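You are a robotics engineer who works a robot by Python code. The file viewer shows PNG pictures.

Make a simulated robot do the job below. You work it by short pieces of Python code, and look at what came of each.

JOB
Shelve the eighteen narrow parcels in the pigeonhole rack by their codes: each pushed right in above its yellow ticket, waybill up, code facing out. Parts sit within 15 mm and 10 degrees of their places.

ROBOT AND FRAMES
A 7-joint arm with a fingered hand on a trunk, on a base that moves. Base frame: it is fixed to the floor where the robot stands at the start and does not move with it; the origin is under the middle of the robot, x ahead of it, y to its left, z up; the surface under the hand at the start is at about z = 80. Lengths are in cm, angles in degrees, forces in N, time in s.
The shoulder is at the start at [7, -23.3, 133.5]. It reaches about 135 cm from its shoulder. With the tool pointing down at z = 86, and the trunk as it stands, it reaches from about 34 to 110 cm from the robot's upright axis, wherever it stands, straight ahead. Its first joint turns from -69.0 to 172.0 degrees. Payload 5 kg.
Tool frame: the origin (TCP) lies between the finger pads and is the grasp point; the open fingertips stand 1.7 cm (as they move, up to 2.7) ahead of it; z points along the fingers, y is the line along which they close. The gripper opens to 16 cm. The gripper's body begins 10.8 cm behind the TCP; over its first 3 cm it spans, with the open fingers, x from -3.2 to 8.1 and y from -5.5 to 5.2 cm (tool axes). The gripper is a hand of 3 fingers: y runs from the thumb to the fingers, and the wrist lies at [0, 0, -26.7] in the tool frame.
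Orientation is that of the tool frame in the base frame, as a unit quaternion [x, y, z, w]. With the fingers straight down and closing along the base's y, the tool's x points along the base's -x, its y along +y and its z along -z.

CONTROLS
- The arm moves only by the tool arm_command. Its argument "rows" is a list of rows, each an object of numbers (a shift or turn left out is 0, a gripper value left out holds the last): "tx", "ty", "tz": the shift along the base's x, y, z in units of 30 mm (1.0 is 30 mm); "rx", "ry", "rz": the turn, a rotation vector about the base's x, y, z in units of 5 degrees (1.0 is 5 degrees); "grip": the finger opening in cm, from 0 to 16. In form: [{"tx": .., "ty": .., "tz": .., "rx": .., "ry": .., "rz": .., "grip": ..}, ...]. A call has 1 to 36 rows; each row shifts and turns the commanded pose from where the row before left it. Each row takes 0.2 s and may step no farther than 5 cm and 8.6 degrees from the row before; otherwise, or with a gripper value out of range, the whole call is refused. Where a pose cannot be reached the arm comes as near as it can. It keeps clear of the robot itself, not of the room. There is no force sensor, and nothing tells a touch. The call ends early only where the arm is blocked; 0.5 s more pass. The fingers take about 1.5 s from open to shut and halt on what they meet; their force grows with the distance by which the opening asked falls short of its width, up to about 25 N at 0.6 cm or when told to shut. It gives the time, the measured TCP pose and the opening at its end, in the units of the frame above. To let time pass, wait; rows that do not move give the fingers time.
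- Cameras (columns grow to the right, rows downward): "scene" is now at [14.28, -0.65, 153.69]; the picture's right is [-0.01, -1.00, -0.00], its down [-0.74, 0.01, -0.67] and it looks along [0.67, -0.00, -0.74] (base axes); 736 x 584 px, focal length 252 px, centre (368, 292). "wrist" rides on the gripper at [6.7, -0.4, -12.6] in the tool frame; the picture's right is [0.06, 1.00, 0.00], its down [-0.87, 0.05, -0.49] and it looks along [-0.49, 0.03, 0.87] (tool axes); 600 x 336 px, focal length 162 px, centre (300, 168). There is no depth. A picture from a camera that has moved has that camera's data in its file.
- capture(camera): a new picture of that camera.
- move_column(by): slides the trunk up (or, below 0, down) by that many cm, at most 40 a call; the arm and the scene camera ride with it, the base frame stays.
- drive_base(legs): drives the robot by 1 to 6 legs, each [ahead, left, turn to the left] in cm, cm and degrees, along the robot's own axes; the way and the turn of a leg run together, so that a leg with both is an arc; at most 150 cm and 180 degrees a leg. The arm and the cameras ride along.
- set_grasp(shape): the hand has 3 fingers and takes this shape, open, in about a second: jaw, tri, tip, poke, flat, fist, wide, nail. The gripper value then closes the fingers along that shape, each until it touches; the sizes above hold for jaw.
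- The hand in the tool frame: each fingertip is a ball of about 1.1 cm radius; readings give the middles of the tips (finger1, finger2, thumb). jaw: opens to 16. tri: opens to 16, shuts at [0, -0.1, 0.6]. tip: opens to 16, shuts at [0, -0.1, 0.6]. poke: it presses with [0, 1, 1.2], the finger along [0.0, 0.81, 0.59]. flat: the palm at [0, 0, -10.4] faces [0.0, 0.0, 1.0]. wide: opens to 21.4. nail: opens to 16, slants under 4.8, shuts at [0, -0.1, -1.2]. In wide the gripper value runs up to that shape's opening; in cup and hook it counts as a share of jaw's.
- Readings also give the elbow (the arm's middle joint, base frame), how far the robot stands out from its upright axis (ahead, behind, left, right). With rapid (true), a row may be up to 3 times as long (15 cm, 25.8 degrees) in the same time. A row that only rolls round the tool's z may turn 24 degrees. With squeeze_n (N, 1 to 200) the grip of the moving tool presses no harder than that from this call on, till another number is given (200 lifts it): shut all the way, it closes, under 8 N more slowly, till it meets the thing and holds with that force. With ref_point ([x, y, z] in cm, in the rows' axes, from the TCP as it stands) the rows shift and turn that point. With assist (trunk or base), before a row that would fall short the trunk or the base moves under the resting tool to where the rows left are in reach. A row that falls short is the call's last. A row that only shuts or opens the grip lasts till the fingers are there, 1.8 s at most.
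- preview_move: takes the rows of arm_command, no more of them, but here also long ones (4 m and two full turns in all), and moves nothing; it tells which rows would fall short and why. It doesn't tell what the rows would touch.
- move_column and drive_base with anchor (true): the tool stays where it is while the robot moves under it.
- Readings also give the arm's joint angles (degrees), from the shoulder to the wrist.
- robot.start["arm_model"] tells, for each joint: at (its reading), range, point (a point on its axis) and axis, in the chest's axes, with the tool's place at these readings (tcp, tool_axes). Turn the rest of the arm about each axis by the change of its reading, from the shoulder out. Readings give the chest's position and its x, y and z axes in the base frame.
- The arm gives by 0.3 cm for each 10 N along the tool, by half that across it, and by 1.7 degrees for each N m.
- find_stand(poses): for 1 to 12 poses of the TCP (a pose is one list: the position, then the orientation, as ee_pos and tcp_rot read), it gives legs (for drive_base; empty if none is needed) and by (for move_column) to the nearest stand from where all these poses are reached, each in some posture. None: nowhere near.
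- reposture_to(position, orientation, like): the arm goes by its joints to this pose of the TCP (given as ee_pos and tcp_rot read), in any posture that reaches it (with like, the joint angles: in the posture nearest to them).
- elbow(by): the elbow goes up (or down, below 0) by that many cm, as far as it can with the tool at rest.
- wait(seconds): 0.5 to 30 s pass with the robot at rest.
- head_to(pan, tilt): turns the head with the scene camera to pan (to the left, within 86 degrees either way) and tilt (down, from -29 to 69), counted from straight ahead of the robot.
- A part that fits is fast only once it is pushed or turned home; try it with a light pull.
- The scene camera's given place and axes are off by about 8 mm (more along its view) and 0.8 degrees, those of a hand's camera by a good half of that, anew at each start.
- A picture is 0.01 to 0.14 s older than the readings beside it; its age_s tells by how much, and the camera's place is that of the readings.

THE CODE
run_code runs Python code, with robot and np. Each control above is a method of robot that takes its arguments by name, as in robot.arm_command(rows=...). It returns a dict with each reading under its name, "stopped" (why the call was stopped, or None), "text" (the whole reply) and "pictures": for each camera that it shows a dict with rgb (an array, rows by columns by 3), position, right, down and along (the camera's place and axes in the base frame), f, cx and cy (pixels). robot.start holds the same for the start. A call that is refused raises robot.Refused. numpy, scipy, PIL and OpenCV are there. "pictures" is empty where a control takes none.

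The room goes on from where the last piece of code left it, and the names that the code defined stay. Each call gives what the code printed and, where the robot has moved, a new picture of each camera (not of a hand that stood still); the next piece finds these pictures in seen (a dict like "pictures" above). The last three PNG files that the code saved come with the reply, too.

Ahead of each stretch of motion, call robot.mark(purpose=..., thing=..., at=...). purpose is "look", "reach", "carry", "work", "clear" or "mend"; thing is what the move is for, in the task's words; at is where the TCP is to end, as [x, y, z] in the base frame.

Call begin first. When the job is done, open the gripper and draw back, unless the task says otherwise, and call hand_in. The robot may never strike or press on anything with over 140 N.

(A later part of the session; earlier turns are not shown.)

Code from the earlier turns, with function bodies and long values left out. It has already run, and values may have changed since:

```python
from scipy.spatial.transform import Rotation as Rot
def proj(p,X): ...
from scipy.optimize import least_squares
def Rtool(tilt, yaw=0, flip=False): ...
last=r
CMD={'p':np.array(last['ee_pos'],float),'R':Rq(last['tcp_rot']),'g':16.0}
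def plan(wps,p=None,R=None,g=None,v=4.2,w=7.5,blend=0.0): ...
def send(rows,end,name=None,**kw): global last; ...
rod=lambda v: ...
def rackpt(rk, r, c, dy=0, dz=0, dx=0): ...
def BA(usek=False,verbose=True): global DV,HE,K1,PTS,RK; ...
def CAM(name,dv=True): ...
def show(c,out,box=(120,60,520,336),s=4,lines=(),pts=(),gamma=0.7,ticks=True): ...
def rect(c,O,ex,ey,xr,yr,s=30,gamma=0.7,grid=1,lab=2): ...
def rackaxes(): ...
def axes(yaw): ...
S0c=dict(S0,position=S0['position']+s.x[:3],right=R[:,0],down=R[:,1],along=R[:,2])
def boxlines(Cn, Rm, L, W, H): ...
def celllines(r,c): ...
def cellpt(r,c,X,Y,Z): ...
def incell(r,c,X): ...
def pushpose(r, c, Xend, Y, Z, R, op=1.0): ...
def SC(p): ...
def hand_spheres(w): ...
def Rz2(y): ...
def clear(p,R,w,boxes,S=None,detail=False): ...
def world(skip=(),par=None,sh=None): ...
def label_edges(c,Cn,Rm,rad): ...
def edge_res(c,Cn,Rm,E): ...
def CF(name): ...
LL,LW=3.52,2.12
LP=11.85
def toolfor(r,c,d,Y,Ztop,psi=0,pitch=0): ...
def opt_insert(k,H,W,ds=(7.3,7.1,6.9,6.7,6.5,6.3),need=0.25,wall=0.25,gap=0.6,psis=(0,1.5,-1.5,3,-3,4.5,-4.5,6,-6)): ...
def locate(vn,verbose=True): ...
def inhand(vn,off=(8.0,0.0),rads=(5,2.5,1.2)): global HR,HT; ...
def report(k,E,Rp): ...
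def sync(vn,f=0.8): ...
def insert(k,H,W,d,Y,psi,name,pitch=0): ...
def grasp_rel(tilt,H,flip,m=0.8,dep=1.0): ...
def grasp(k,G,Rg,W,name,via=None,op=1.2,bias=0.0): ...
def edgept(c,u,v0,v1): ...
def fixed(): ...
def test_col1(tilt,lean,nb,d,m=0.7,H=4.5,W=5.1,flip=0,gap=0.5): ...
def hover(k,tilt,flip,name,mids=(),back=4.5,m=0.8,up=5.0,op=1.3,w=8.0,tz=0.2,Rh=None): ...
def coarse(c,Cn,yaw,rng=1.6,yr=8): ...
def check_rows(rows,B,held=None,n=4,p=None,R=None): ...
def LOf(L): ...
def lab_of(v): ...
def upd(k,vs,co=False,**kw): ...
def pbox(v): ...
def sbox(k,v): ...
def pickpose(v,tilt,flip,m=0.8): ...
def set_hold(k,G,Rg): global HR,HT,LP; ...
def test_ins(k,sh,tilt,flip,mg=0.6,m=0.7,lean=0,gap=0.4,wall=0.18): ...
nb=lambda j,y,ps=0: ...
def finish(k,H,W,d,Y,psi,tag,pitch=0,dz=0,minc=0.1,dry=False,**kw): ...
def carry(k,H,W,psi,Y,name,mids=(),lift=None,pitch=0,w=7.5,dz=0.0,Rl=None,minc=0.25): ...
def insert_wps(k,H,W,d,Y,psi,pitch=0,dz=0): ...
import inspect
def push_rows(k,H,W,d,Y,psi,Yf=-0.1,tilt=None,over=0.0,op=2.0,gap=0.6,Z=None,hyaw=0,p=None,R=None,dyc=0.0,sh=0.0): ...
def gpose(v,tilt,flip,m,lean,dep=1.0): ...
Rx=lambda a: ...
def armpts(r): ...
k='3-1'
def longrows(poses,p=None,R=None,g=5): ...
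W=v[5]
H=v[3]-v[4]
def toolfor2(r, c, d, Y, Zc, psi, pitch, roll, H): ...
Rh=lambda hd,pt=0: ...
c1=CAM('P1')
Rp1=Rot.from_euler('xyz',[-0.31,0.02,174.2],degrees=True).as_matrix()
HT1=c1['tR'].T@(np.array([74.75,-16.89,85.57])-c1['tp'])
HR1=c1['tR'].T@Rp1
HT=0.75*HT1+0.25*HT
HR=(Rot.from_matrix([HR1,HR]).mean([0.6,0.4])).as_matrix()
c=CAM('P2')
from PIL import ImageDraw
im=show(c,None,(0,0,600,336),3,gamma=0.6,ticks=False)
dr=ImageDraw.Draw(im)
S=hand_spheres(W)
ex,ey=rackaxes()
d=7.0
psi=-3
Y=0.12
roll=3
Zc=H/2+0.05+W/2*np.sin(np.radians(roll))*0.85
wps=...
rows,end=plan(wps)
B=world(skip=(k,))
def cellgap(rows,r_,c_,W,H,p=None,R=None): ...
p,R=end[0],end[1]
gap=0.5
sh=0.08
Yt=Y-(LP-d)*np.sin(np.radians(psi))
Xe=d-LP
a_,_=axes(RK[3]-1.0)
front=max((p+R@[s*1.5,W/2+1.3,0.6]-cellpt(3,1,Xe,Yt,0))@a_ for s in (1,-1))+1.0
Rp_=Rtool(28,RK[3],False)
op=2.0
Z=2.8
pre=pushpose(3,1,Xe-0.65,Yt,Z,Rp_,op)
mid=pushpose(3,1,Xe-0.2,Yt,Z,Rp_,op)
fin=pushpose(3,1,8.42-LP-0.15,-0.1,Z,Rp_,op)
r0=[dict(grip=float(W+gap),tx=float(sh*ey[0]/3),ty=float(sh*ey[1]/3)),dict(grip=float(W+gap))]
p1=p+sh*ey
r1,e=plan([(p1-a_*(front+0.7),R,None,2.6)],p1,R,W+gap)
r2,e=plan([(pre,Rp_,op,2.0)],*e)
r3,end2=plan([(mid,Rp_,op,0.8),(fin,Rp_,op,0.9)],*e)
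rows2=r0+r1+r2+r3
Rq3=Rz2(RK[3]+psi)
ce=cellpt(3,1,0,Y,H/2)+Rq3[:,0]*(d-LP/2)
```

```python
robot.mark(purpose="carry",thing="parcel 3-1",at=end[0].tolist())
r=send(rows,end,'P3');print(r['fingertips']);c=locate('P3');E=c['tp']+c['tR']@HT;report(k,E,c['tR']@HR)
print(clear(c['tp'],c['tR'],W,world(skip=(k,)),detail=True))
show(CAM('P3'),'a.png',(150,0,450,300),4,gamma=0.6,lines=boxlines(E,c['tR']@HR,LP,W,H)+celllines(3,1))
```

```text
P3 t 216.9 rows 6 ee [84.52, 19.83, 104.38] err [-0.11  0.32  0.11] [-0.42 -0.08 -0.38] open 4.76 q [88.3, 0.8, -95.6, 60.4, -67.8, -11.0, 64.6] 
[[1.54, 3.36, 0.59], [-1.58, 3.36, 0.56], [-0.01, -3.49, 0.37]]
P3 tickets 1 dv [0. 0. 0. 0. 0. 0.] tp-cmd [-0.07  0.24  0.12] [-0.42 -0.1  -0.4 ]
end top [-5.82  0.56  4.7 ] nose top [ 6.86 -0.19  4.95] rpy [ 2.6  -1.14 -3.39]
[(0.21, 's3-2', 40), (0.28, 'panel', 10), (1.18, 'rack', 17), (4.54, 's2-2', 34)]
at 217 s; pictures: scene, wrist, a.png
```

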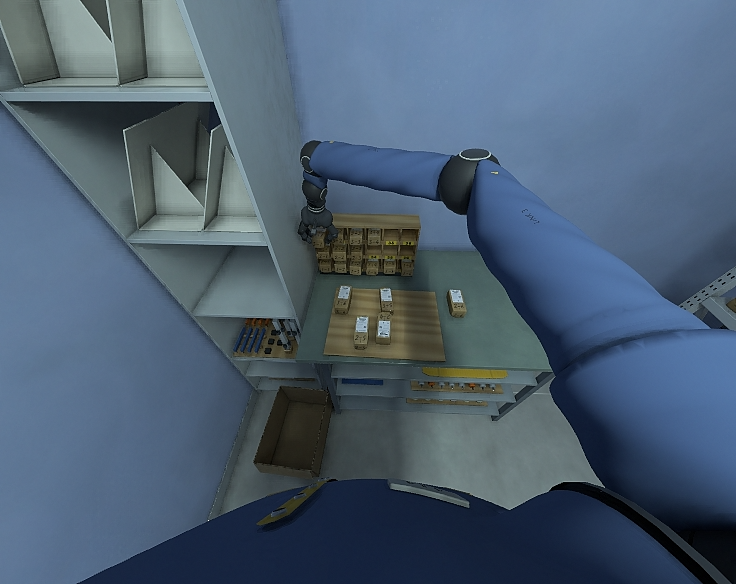

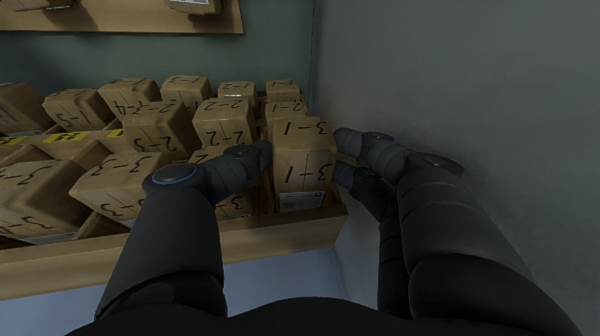

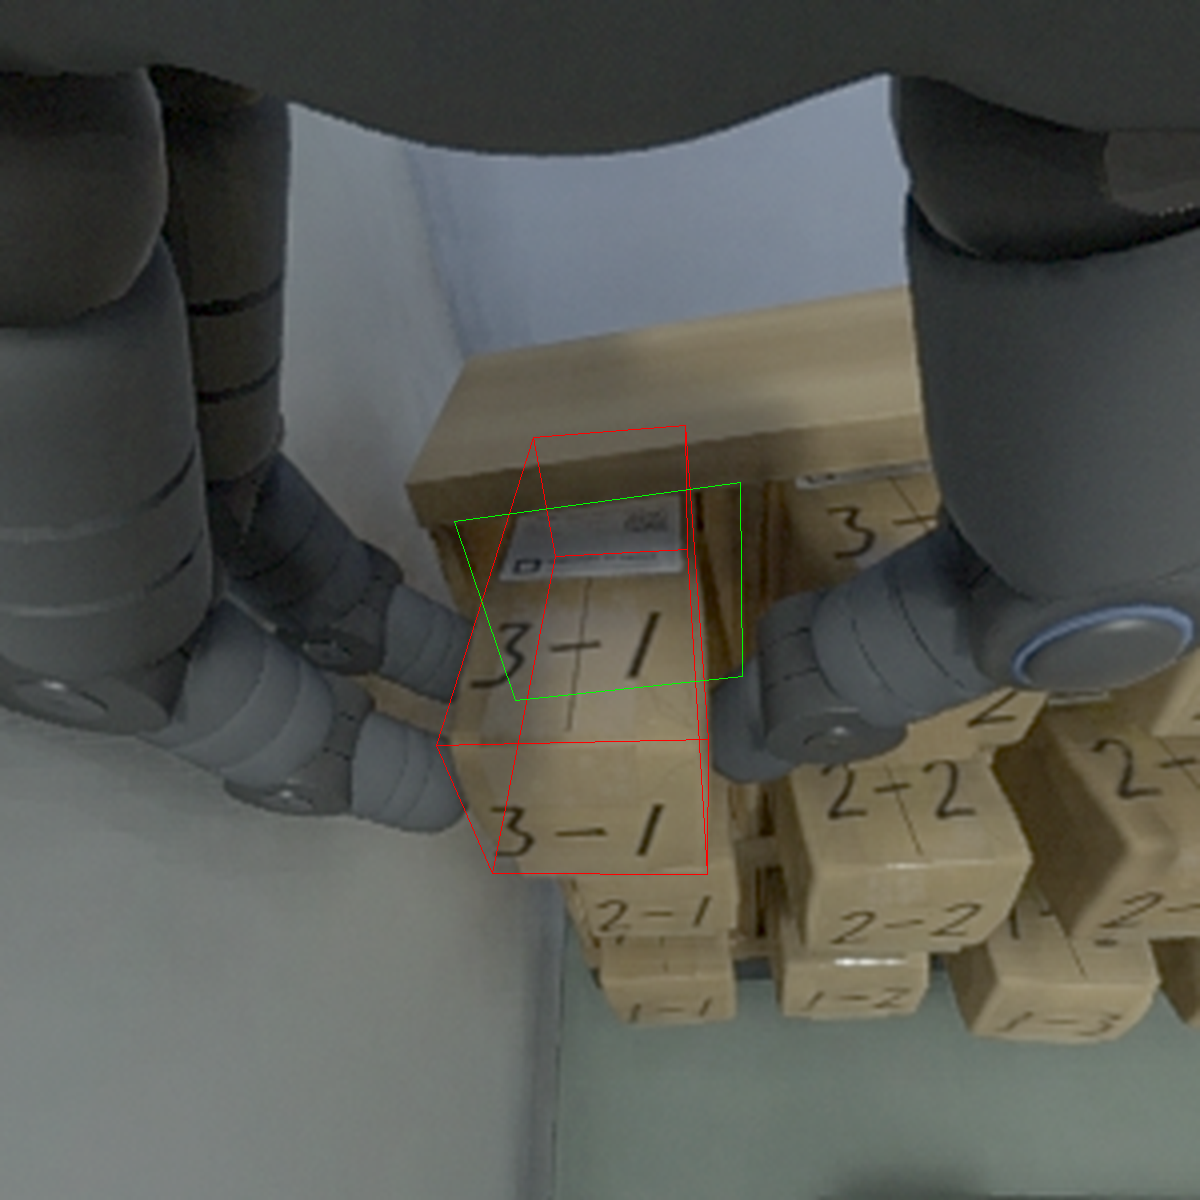

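```python
sync('P3',0.8);p,R=CMD['p'],CMD['R'];Yt=0.62;Xe=-5.8;a_,_=axes(RK[3]-0.3)
front=max((p+R@[s*1.5,W/2+1.3,0.6]-cellpt(3,1,Xe,Yt,0))@a_ for s in (1,-1))+1.0
pre=pushpose(3,1,Xe-0.65,Yt-0.15,Z,Rp_,op);mid=pushpose(3,1,Xe-0.2,Yt-0.15,Z,Rp_,op);fin=pushpose(3,1,8.42-LP-0.15,-0.2,Z,Rp_,op)
gap=0.55;r0=[dict(grip=float(W+gap))]
r1,e=plan([(p-a_*(front+0.7),R,None,2.6)],p,R,W+gap);r2,e=plan([(e[0]+(pre-e[0])*0.3,None,W-0.3,2.0),(pre,Rp_,op,2.0)],*e);r3,end2=plan([(mid,Rp_,op,0.8),(fin,Rp_,op,0.9)],*e);rows2=r0+r1+r2+r3
w2=check_rows(rows2,B,p=p,R=R);assert w2['panel'][0]>0.15
Rq3=Rz2(RK[3]-3.39);ce=cellpt(3,1,0,0.3,H/2)+Rq3[:,0]*(6.9-LP/2)
check_rows(r0+r1+r2,{'self':(ce,RK[3]-3.39,np.array([LP/2,W/2,H/2]))},p=p,R=R)
t=robot.preview_move(rows=rows2)['text'];assert 'every row' in t
robot.mark(purpose="work",thing="parcel 3-1",at=end2[0].tolist())
r=send(rows2,end2,'P4');print(r['fingertips']);c=locate('P4')
show(CAM('P4'),'a.png',(150,0,450,300),4,gamma=0.6,lines=boxlines(cellpt(3,1,8.5-LP,0,H),Rz2(RK[3]),LP,W,H))
rect(c,cellpt(3,1,0,0,H),-ey,ex,(-5,11),(-6,3),50,gamma=0.55,lab=1).save('b.png')
```

```text
rows 13 clearance [((0.07, 0), 's3-2'), ((0.19, 4), 'panel'), ((1.15, 0), 'rack'), ((4.37, 0), 's2-2'), ((5.14, 0), 's2-1'), ((5.29, 0), 's3-3')]
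rows 9 clearance [((-0.05, 3), 'self')]
P4 t 220.4 rows 13 ee [80.78, 17.35, 103.76] err [-0.46  0.12  0.16] [0.42 0.22 0.35] open 3.71 q [89.5, 1.9, -100.3, 72.1, -71.0, -23.9, 71.1] 
[[1.47, 2.04, 0.35], [-1.51, 3.53, 0.62], [0.07, -2.38, 0.29]]
P4 tickets 3 dv [ 0.02 -0.01  0.02 -0.01  0.    0.01] tp-cmd [-0.43  0.11  0.16] [0.38 0.19 0.29]
at 220 s; pictures: scene, wrist, a.png, b.png
```

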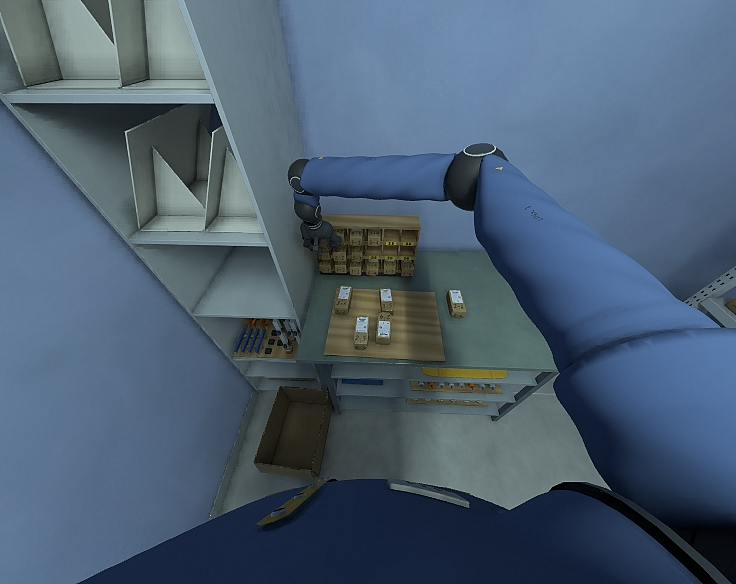

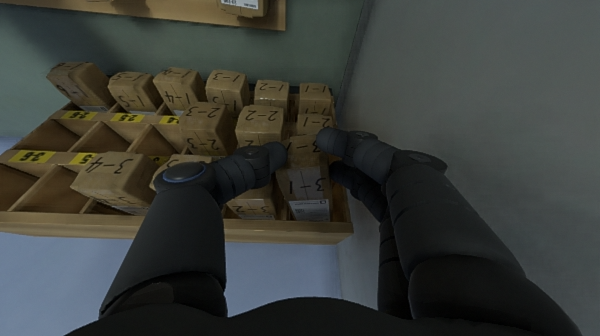

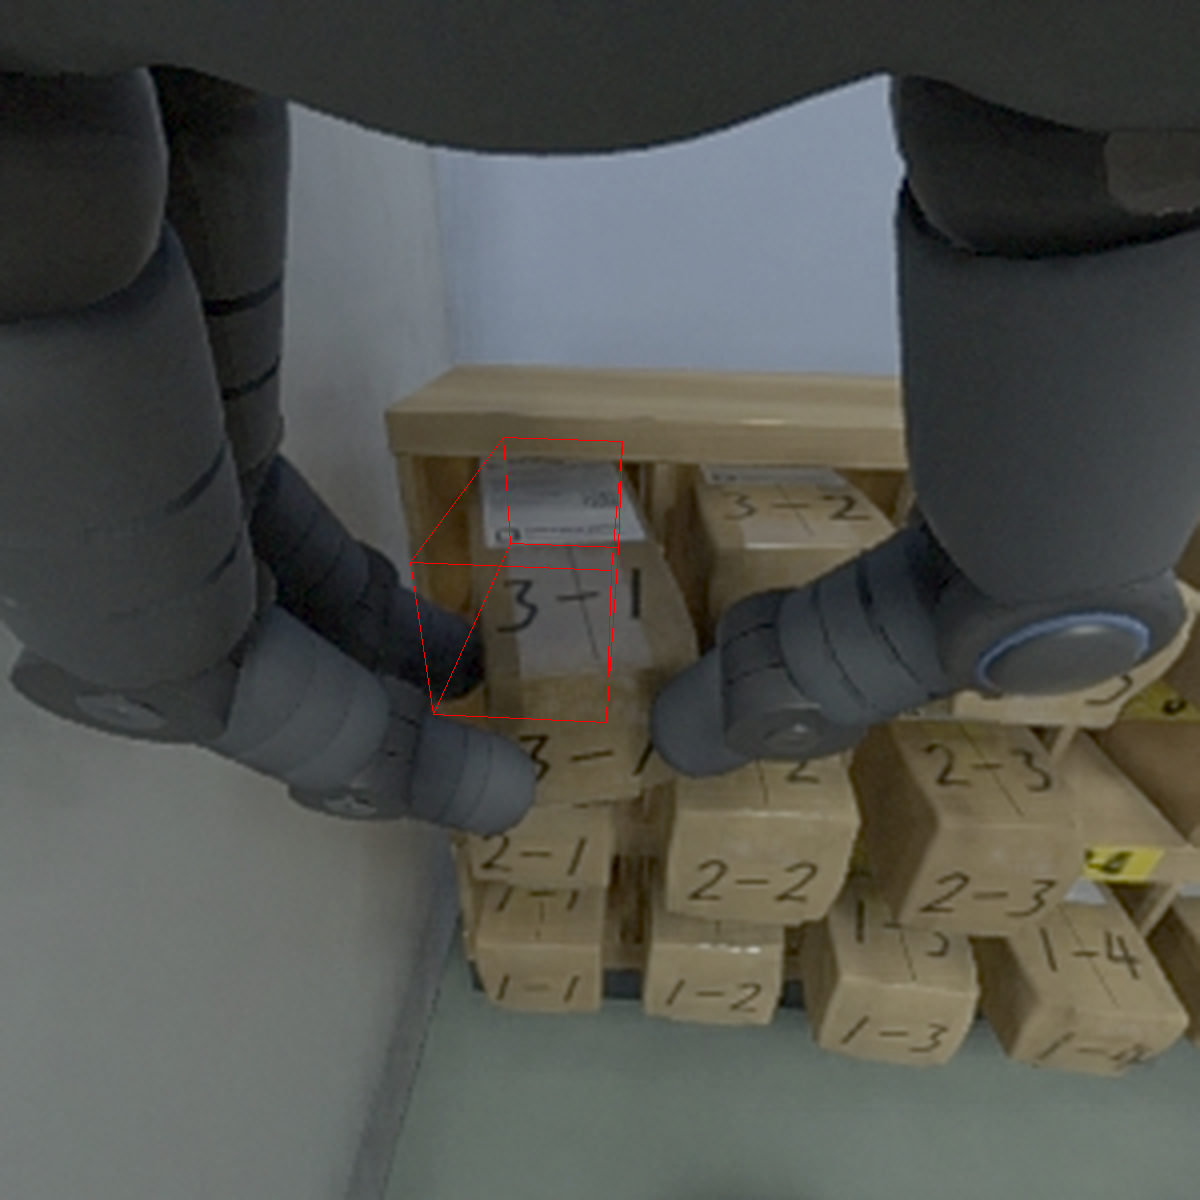

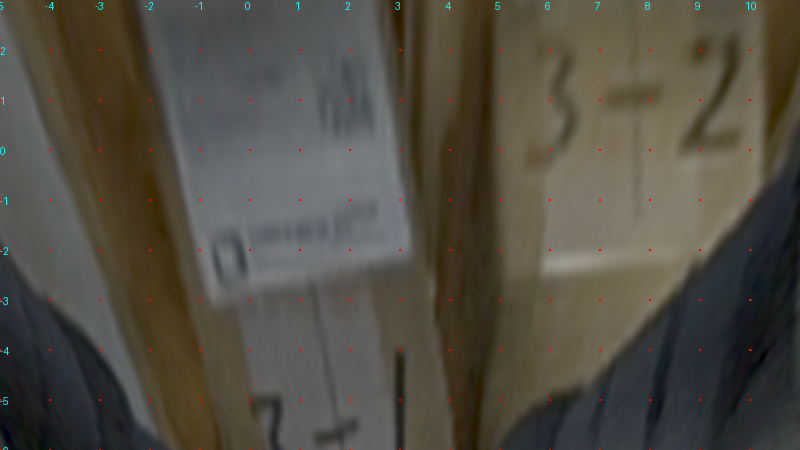

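```python
c=CAM('P4');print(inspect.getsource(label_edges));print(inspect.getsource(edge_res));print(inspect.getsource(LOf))
tips=np.array(last['fingertips']);print('tips in cell',np.round(incell(3,1,c['tp']+tips@c['tR'].T),2),'cam',incell(3,1,c['position']))
show(c,'a.png',(250,100,340,210),12,gamma=0.6)
show(SC(seen['scene']),'b.png',(290,205,370,285),12,gamma=0.6)
```

```text
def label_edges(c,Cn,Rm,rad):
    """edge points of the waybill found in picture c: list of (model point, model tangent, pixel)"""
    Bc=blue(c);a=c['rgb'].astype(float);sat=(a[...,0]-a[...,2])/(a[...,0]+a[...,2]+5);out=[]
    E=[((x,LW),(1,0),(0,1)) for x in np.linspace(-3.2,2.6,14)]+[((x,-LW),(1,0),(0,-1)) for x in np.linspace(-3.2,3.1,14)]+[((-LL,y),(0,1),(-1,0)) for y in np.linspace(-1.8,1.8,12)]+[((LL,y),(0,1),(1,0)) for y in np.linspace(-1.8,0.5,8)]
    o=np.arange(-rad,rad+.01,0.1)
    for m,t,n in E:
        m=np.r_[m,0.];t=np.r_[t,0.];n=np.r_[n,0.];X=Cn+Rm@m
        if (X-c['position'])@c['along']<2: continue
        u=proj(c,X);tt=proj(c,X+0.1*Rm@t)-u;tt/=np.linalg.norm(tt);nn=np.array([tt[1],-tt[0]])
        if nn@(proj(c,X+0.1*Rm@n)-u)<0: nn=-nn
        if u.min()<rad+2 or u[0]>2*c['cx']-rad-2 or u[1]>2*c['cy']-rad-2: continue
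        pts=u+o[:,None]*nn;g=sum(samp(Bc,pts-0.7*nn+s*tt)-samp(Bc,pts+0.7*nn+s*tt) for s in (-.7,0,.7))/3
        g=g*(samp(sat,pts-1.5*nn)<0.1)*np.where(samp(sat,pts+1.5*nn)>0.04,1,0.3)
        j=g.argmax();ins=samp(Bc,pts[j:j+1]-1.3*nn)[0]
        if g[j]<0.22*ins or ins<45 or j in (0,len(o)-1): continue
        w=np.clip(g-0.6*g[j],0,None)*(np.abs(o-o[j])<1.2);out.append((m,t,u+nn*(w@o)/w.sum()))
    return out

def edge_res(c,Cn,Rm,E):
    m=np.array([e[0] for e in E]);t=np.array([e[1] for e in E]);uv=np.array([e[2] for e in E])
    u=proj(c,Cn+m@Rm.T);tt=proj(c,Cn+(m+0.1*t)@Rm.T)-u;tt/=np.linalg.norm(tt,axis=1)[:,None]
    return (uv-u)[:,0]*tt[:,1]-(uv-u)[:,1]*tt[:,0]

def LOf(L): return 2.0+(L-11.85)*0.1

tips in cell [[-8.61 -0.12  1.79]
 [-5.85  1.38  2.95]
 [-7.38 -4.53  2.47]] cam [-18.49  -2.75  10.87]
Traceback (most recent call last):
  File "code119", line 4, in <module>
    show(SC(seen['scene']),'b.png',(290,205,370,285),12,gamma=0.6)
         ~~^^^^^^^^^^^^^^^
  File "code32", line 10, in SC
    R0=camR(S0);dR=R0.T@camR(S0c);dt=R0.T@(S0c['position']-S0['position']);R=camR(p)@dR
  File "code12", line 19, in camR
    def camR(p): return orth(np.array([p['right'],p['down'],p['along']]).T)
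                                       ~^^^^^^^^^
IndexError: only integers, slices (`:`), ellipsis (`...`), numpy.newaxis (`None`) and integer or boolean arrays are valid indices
at 220 s; pictures: a.png
```

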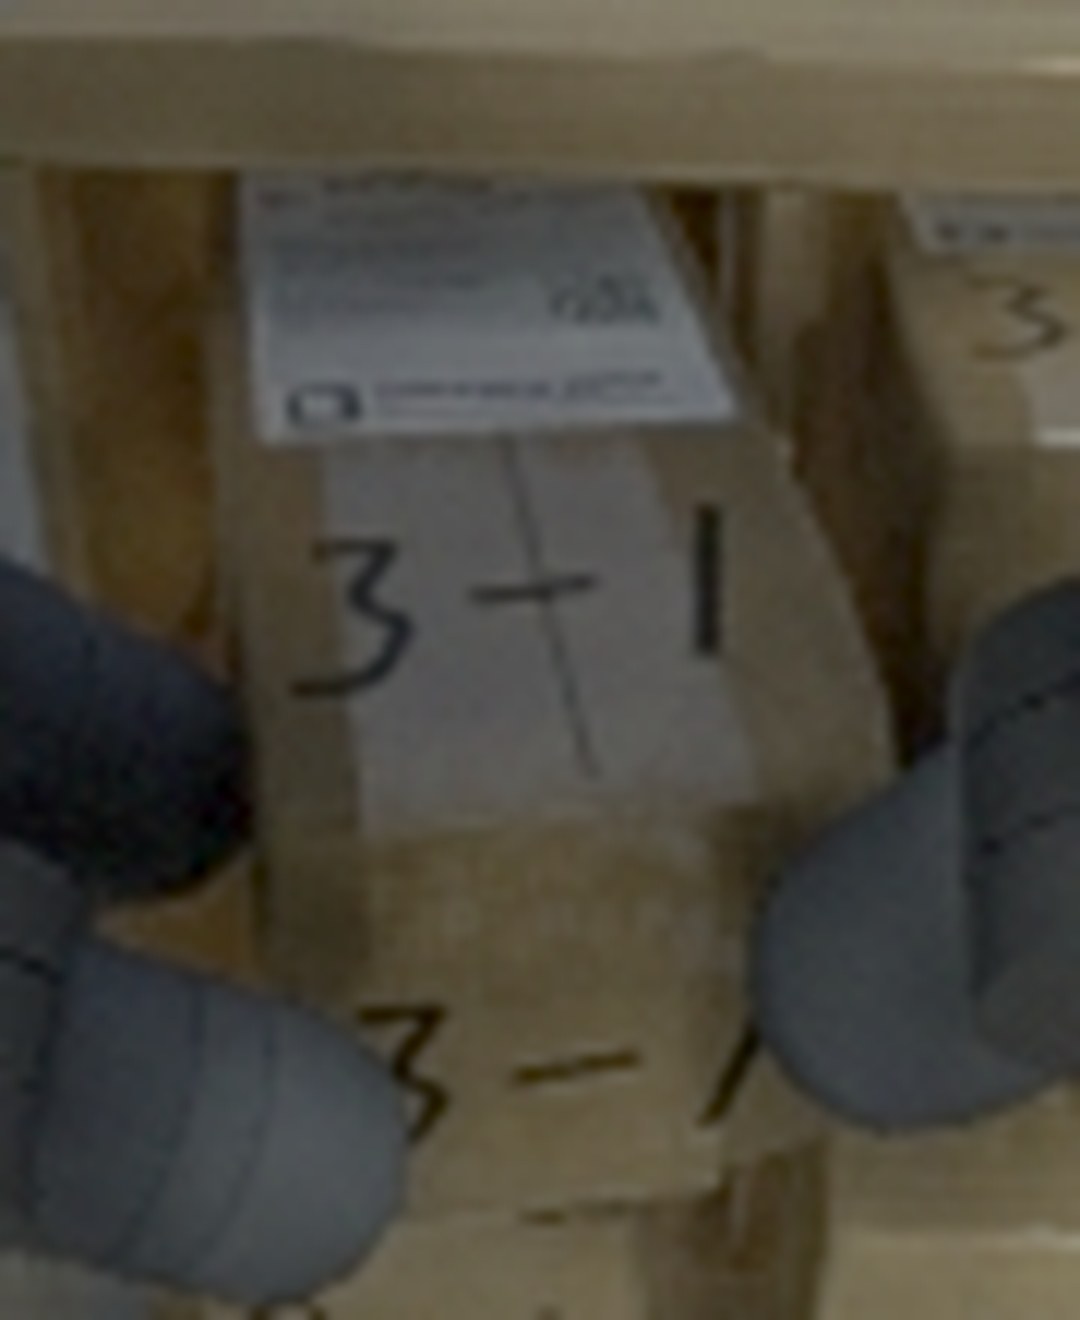

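```python
cand=robot.start['pictures']['scene'];print(np.array_equal(cand['rgb'],S0c['rgb']),cand['position'],S0c['position'])
if np.array_equal(cand['rgb'],S0c['rgb']): S0=cand
px=lambda x,y:np.array([250+x/12,100+y/12])
E=[(np.array([-LL,1.8,0]),np.array([0,1.,0]),px(300,443)),(np.array([-LL,-1.8,0]),np.array([0,1.,0]),px(705,419)),
   (np.array([-3.2,LW,0]),np.array([1.,0,0]),px(258,425)),(np.array([1,LW,0]),np.array([1.,0,0]),px(241,190)),
   (np.array([-3.2,-LW,0]),np.array([1.,0,0]),px(735,400)),(np.array([1,-LW,0]),np.array([1.,0,0]),px(639,197)),
   (np.array([-8.4,1.5,0]),np.array([0,1.,0]),px(365,838)),(np.array([-8.4,-1.5,0]),np.array([0,1.,0]),px(760,803)),
   (np.array([-8.4,0,-H]),np.array([0,1.,0]),px(600,1208)),(np.array([-8.4,1.2,-H]),np.array([0,1.,0]),px(440,1222)),
   (np.array([-8.1,0,0]),np.array([1.,0,0]),px(597,778)),(np.array([-3.6,0,0]),np.array([1.,0,0]),px(501,438))]
def ppose(x):
    Rp=Rz2(RK[3])@Rot.from_euler('xyz',x[3:],degrees=True).as_matrix();return cellpt(3,1,*x[:3]),Rp
def f(x):
    Et,Rp=ppose(x);return edge_res(c,Et+8.43*Rp[:,0],Rp,E)
s=least_squares(f,[-7,-2,4,0,-5,10]);print(s.x,s.fun)
Et,Rp=ppose(s.x)
for nm,g in (('tailTL',[0,W/2,0]),('tailTR',[0,-W/2,0]),('tailBL',[0,W/2,-H]),('tailBR',[0,-W/2,-H]),('noseTL',[LP,W/2,0]),('noseTR',[LP,-W/2,0]),('noseBL',[LP,W/2,-H]),('noseBR',[LP,-W/2,-H]),('com',[LP/2,0,-H/2])): print(nm,incell(3,1,Et+Rp@g))
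print('tips in parcel',((c['tp']+tips@c['tR'].T)-Et)@Rp)
show(c,'a.png',(230,90,360,220),8,gamma=0.6,lines=boxlines(Et,Rp,LP,W,H)+celllines(3,1))
```

```text
True [ 14.28  -0.65 153.69] [ 13.78  -0.44 154.48]
[ -7.25  -2.36   3.6   -0.08 -10.22  13.43] [-0.22 -0.42 -0.16 -0.58 -0.11  0.56  0.17  0.08  0.28 -0.13 -0.08  0.44]
tailTL [-7.81 -0.01  3.6 ]
tailTR [-6.69 -4.7   3.6 ]
tailBL [-7.03  0.17 -0.86]
tailBR [-5.91 -4.52 -0.85]
noseTL [4.35 2.89 5.85]
noseTR [ 5.46 -1.8   5.86]
noseBL [5.13 3.07 1.39]
noseBR [ 6.25 -1.62  1.4 ]
com [-0.78 -0.82  2.5 ]
tips in parcel [[-1.11  2.5  -1.64]
 [ 2.08  3.31 -1.03]
 [-0.82 -2.09 -1.01]]
at 220 s; pictures: a.png
```

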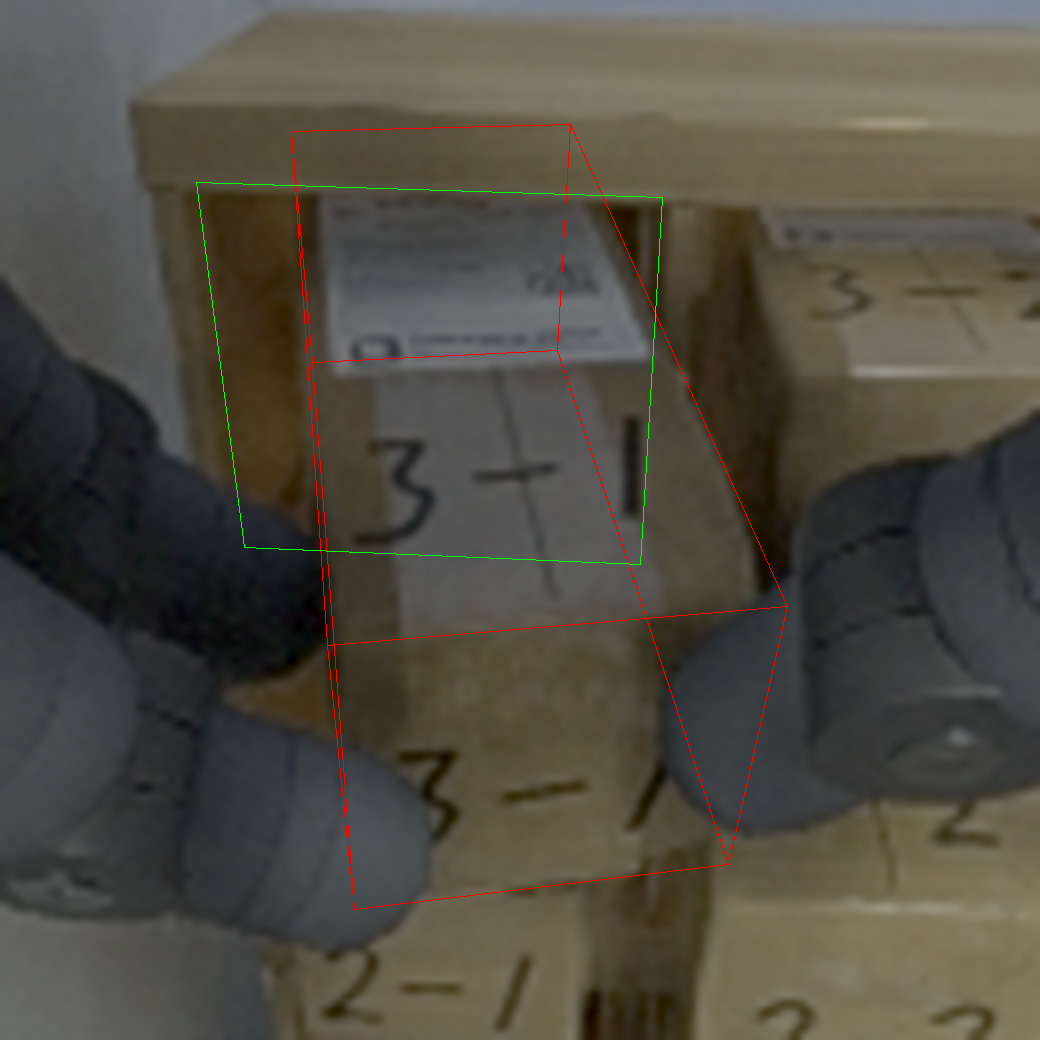

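```python
x0=s.x.copy();wq=2.4;Tt=np.array([0,-wq/2-1.1,0.45]);Sq=hand_spheres(wq)
def sd_or(X,Et,Rp,L,W,H):
    q=np.abs((X-Et)@Rp-[L/2,0,-H/2])-[L/2,W/2,H/2];return np.linalg.norm(np.clip(q,0,None),axis=1)+np.minimum(q.max(1),0)
def thumbpose(x,tp,lean,hy,tilt=28):
    Et,Rp=ppose(x);R=Rz2(RK[3]+hy)@Rx(lean)@Rtool(tilt,0,False);return Et+Rp@np.array(tp)-R@Tt,R
x1=np.array([-5.75,-1.35,4.45,0,0,7]);x2=np.array([-4.25,-0.25,4.5,0,0,0])
stages=[(x0,[-1.3,-0.2,-1.4],8,2),(x1,[-1.15,-0.15,-1.9],14,4),(x2,[-1.15,0.0,-1.9],19,5)]
B=world(skip=(k,));Ps=[]
for x,tp,le,hy in stages:
    p,R=thumbpose(x,tp,le,hy);Ps.append((p,R));X=p+Sq[:,:3]@R.T;dd=sd_or(X,*ppose(x),LP,W,H)-Sq[:,3]
    print(incell(3,1,p).round(2),clear(p,R,wq,B,detail=True),'self: lead',dd[17:34].min().round(2),'trail',dd[:17].min().round(2),'thumb',dd[34:39].round(2))
print(incell(3,1,CMD['p']),incell(3,1,c['tp']))
```

```text
[-8.5  -0.58  2.71] [(1.9, 'panel', 10), (4.04, 's3-2', 34), (5.53, 's2-2', 34), (6.08, 'rack', 17)] self: lead 0.43 trail 1.71 thumb [0.15 0.4  0.64 0.92 1.31]
[-7.23  0.48  3.49] [(1.49, 'panel', 10), (3.51, 's3-2', 36), (4.89, 'rack', 17), (5.74, 's2-2', 34)] self: lead 0.61 trail 2.02 thumb [0.   0.31 0.61 0.92 1.22]
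[-5.79  1.77  3.72] [(0.73, 'panel', 10), (2.56, 's3-2', 41), (3.48, 'rack', 17), (5.7, 's2-1', 34)] self: lead 0.79 trail 2.45 thumb [0.   0.25 0.5  0.75 1.  ]
[-7.03 -2.25  2.61] [-7.46 -2.16  2.77]
at 220 s; pictures: none, as the robot has not moved
```

```python
wq=2.6;Tt=np.array([0,-wq/2-1.1,0.45]);Sq=hand_spheres(wq)
x05=np.array([-6.7,-2.0,3.95,0,-6,11])
stages=[(x0,[-1.15,-0.15,-1.2],2,-2),(x05,[-1.15,-0.15,-1.45],8,1),(x1,[-1.15,-0.15,-1.8],14,3),(x2,[-1.15,0.0,-1.8],20,5)]
Ps=[]
for x,tp,le,hy in stages:
    p,R=thumbpose(x,tp,le,hy);Ps.append((p,R));X=p+Sq[:,:3]@R.T;dd=sd_or(X,*ppose(x),LP,W,H)-Sq[:,3]
    print(incell(3,1,p).round(2),clear(p,R,wq,B,detail=True)[:2],'self: lead',dd[17:34].min().round(2),((X[17]-ppose(x)[0])@ppose(x)[1]).round(2))
r1,e=plan([(*Ps[0],wq,0.8)]);r2,e=plan([(*Ps[1],wq,0.6),(*Ps[2],wq,0.7)],*e);rows=r1+r2
t=robot.preview_move(rows=rows)['text'];assert 'every row' in t,t
robot.mark(purpose="mend",thing="parcel 3-1 (tipped in the mouth of its cell)",at=Ps[-1][0].tolist())
r=send(rows,e,'P5');print(r['fingertips']);c=locate('P5')
show(c,'a.png',(200,60,400,240),6,gamma=0.6,lines=boxlines(*ppose(x1),LP,W,H)+celllines(3,1))
```

```text
[-8.24 -0.33  2.7 ] [(0.88, 'panel', 10), (3.99, 's3-2', 34)] self: lead 0.61 [ 1.53  4.02 -0.9 ]
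[-7.9  -0.02  3.12] [(1.22, 'panel', 10), (3.78, 's3-2', 34)] self: lead 0.73 [ 1.13  4.14 -0.43]
[-7.2   0.58  3.62] [(1.27, 'panel', 10), (3.53, 's3-2', 36)] self: lead 0.78 [ 0.54  4.19 -0.08]
[-5.8   1.84  3.89] [(0.71, 'panel', 10), (2.55, 's3-2', 41)] self: lead 0.98 [-0.14  4.34  0.38]
P5 t 222.5 rows 8 ee [81.23, 19.88, 104.33] err [ 0.04 -0.18 -0.28] [-0.02  0.21 -0.08] open 2.72 q [87.7, 8.0, -96.9, 77.9, -59.4, -22.2, 68.3] 
[[1.53, 2.41, 0.61], [-1.47, 2.39, 0.61], [0.05, -2.54, 0.57]]
P5 tickets 1 dv [0. 0. 0. 0. 0. 0.] tp-cmd [ 0.09 -0.2  -0.26] [ 0.05  0.22 -0.11]
at 222 s; pictures: scene, wrist, a.png
```

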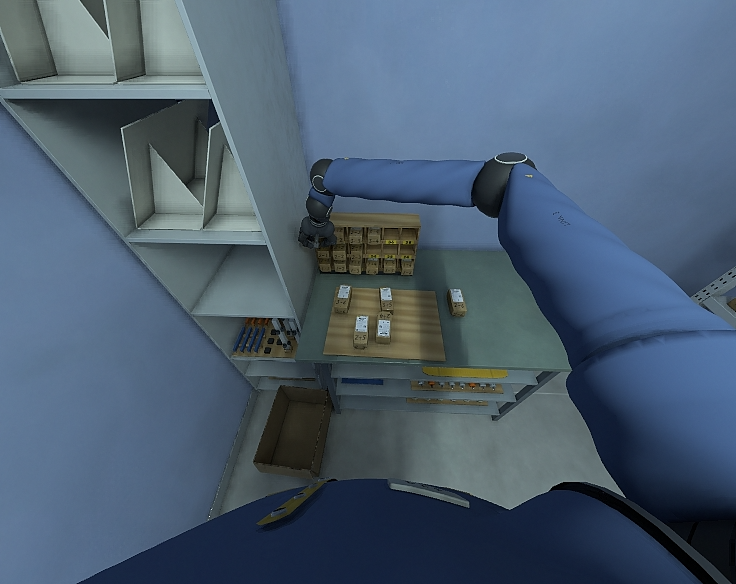

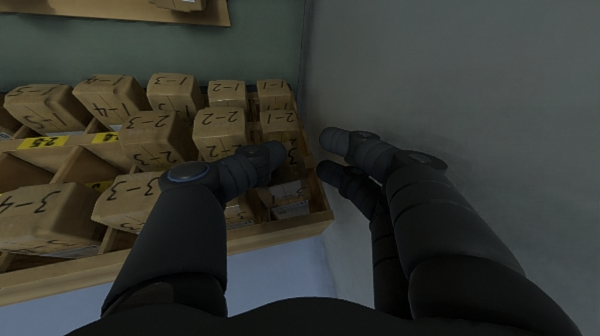

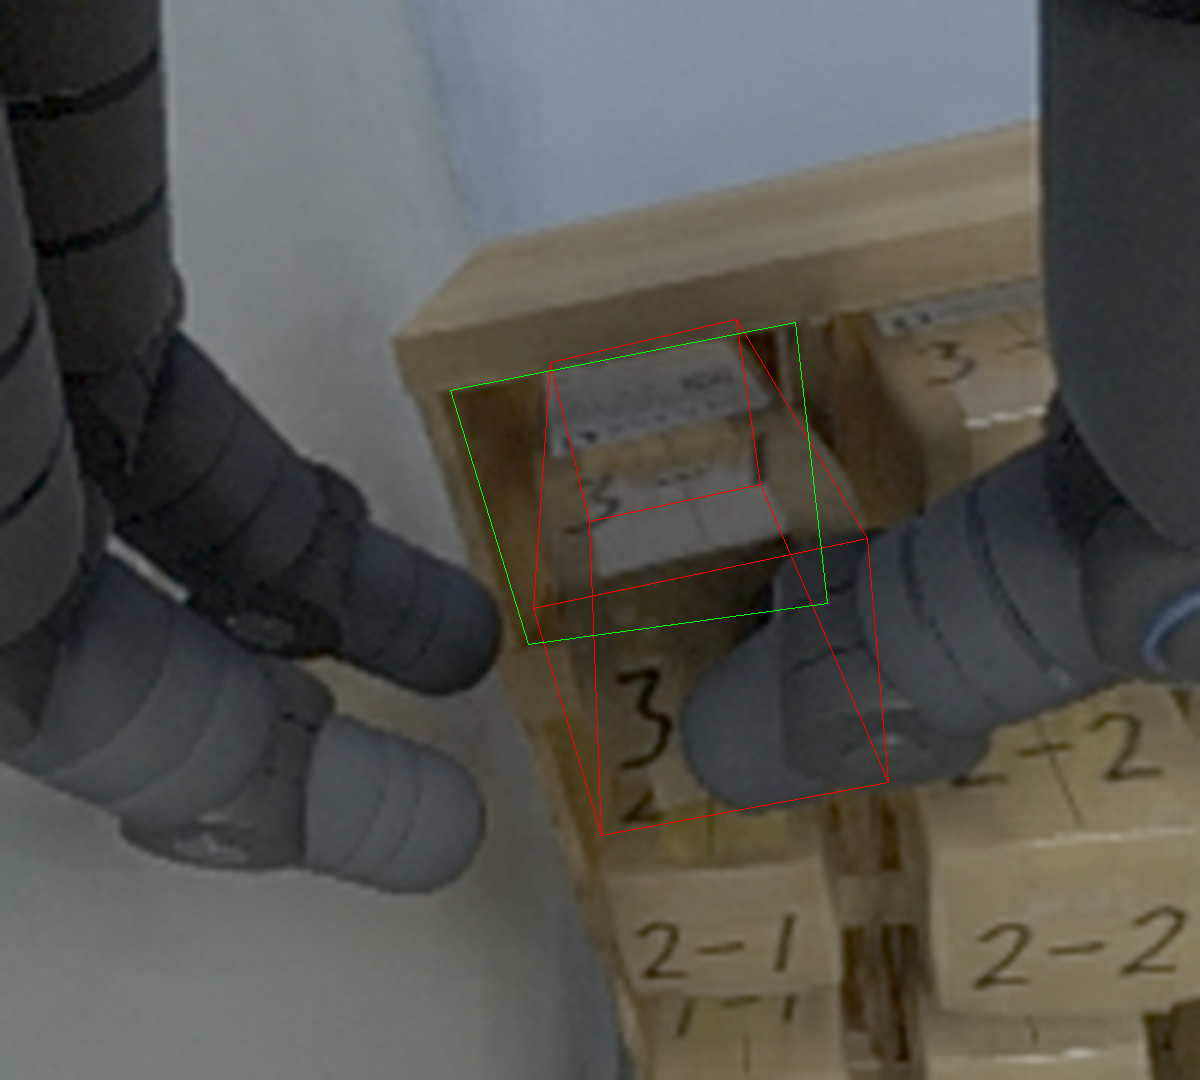

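```python
px=lambda x,y:np.array([200+x/6,60+y/6])
E=[(np.array([-LL,1.8,0]),np.array([0,1.,0]),px(570,453)),(np.array([-LL,-1.8,0]),np.array([0,1.,0]),px(757,409)),
   (np.array([-3.2,LW,0]),np.array([1.,0,0]),px(552,450)),(np.array([1,LW,0]),np.array([1.,0,0]),px(546,385)),
   (np.array([-3.2,-LW,0]),np.array([1.,0,0]),px(769,398)),(np.array([1,-LW,0]),np.array([1.,0,0]),px(737,348)),
   (np.array([-8.4,1.5,0]),np.array([0,1.,0]),px(598,580)),(np.array([-8.4,-1.5,0]),np.array([0,1.,0]),px(790,535)),
   (np.array([-8.1,0,0]),np.array([1.,0,0]),px(703,540))]
s=least_squares(lambda x:np.r_[f(x),x[3]/0.5,x[4]/1.0,(x[2]-4.5)/0.1],x1);print(s.x,s.fun.round(2));x3=s.x.copy()
Et,Rp=ppose(x3);tips=np.array(last['fingertips']);print('tips in parcel',((c['tp']+tips@c['tR'].T)-Et)@Rp);print(incell(3,1,c['tp']+tips@c['tR'].T))
show(c,'a.png',(240,90,380,220),8,gamma=0.5,lines=boxlines(Et,Rp,LP,W,H)+celllines(3,1))
```

```text
[-5.35 -1.51  4.55 -0.01 -1.13  9.59] [-0.66 -0.52  0.21  0.23 -0.05 -0.37  0.38  0.31 -0.03 -0.02 -1.13  0.5 ]
tips in parcel [[-2.19  4.91 -1.78]
 [ 0.43  4.24 -0.48]
 [-1.51 -0.19 -2.29]]
[[-8.3   2.97  2.73]
 [-5.63  2.74  4.08]
 [-6.76 -1.94  2.23]]
at 222 s; pictures: a.png
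```

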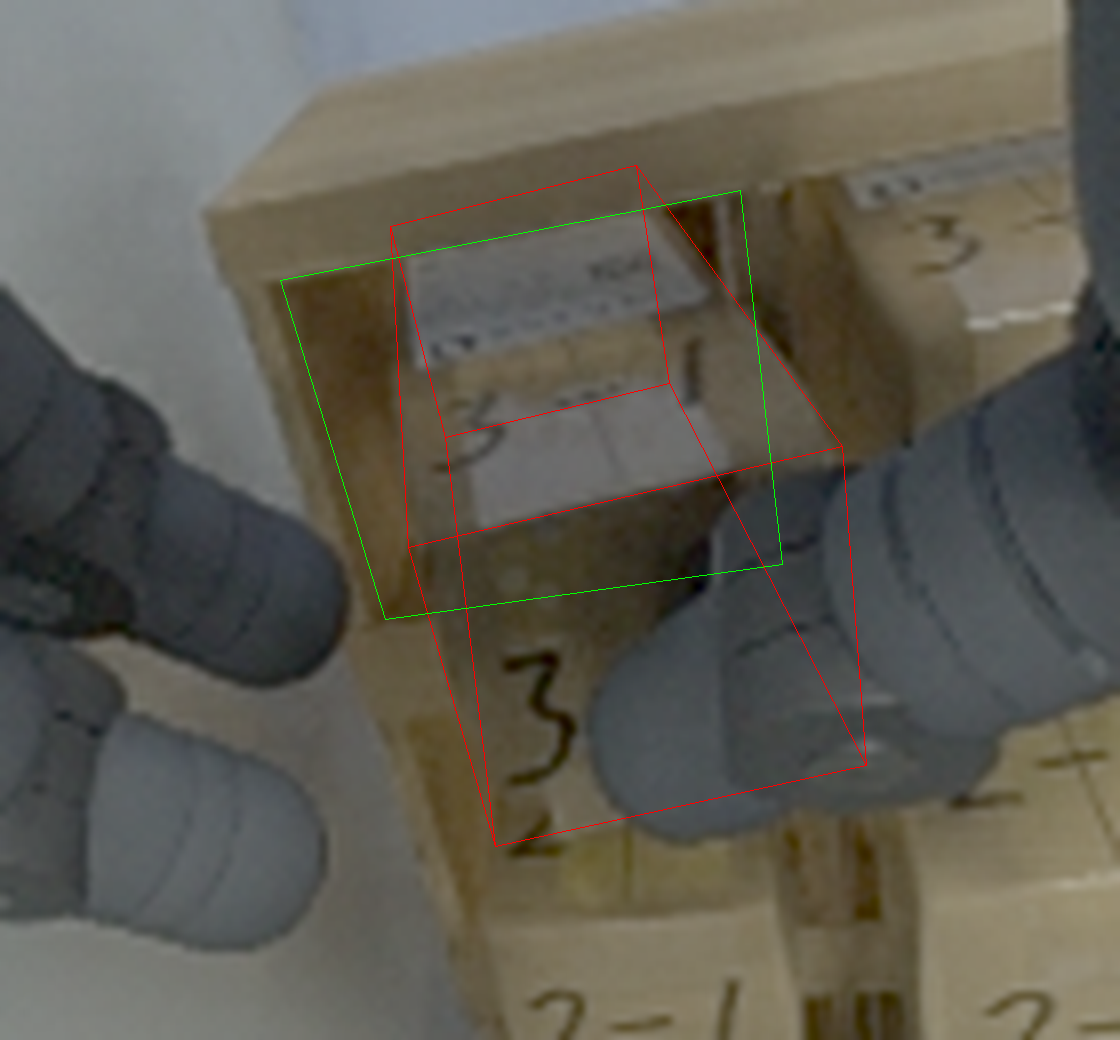

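```python
sync('P5',0.6);wq=1.5;Tt=np.array([0,-wq/2-1.1,0.45]);Sq=hand_spheres(wq);x3[2:5]=[4.5,0,0]
x4=np.array([-4.8,-0.85,4.5,0,0,5]);x2=np.array([-4.3,-0.15,4.5,0,0,0])
stages=[(x3,[-1.4,0.6,-2.0],17,4),(x4,[-1.2,0.6,-2.0],19,4.5),(x2,[-1.15,0.55,-2.0],20,5)]
Ps=[]
for x,tp,le,hy in stages:
    p,R=thumbpose(x,tp,le,hy);Ps.append((p,R));X=p+Sq[:,:3]@R.T;dd=sd_or(X,*ppose(x),LP,W,H)-Sq[:,3]
    cl=clear(p,R,wq,B,detail=True);print(incell(3,1,p).round(2),cl[:2],'self: lead',dd[17:34].min().round(2),((X[17]-ppose(x)[0])@ppose(x)[1]).round(2));assert cl[0][0]>0.6
rows,e=plan([(*Ps[0],wq,0.7),(*Ps[1],wq,0.6),(*Ps[2],wq,0.6)])
t=robot.preview_move(rows=rows)['text'];assert 'every row' in t,t
robot.mark(purpose="mend",thing="parcel 3-1 (push it home and square)",at=Ps[-1][0].tolist())
r=send(rows,e,'P6');print(r['fingertips']);c=locate('P6')
show(c,'a.png',(230,80,380,220),8,gamma=0.5,lines=boxlines(*ppose([-4.2,0,4.5,0,0,0]),LP,W,H)+celllines(3,1))
rect(c,cellpt(3,1,0,0,H),-ey,ex,(-5,11),(-6,3),50,gamma=0.55,lab=1).save('b.png')
```

```text
[-7.16  0.49  3.42] [(1.96, 'panel', 10), (3.64, 's3-2', 40)] self: lead 0.34 [ 0.3   3.75 -0.37]
[-6.39  1.24  3.48] [(1.43, 'panel', 10), (3.08, 's3-2', 41)] self: lead 0.42 [ 0.21  3.83 -0.25]
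[-5.8   1.98  3.51] [(0.82, 'panel', 10), (2.7, 's3-2', 42)] self: lead 0.46 [-0.05  3.86 -0.2 ]
P6 t 223.9 rows 5 ee [82.22, 21.64, 104.71] err [-0.43  0.24  0.21] [-0.06  0.23  0.39] open 1.41 q [85.9, 9.6, -95.2, 77.1, -53.2, -19.5, 63.7] 
[[1.48, 1.77, 0.52], [-1.48, 1.67, 0.58], [0.0, -1.33, 0.09]]
P6 tickets 0 dv [0. 0. 0. 0. 0. 0.] tp-cmd [-0.36  0.22  0.12] [0.02 0.18 0.37]
at 224 s; pictures: scene, wrist, a.png, b.png
```

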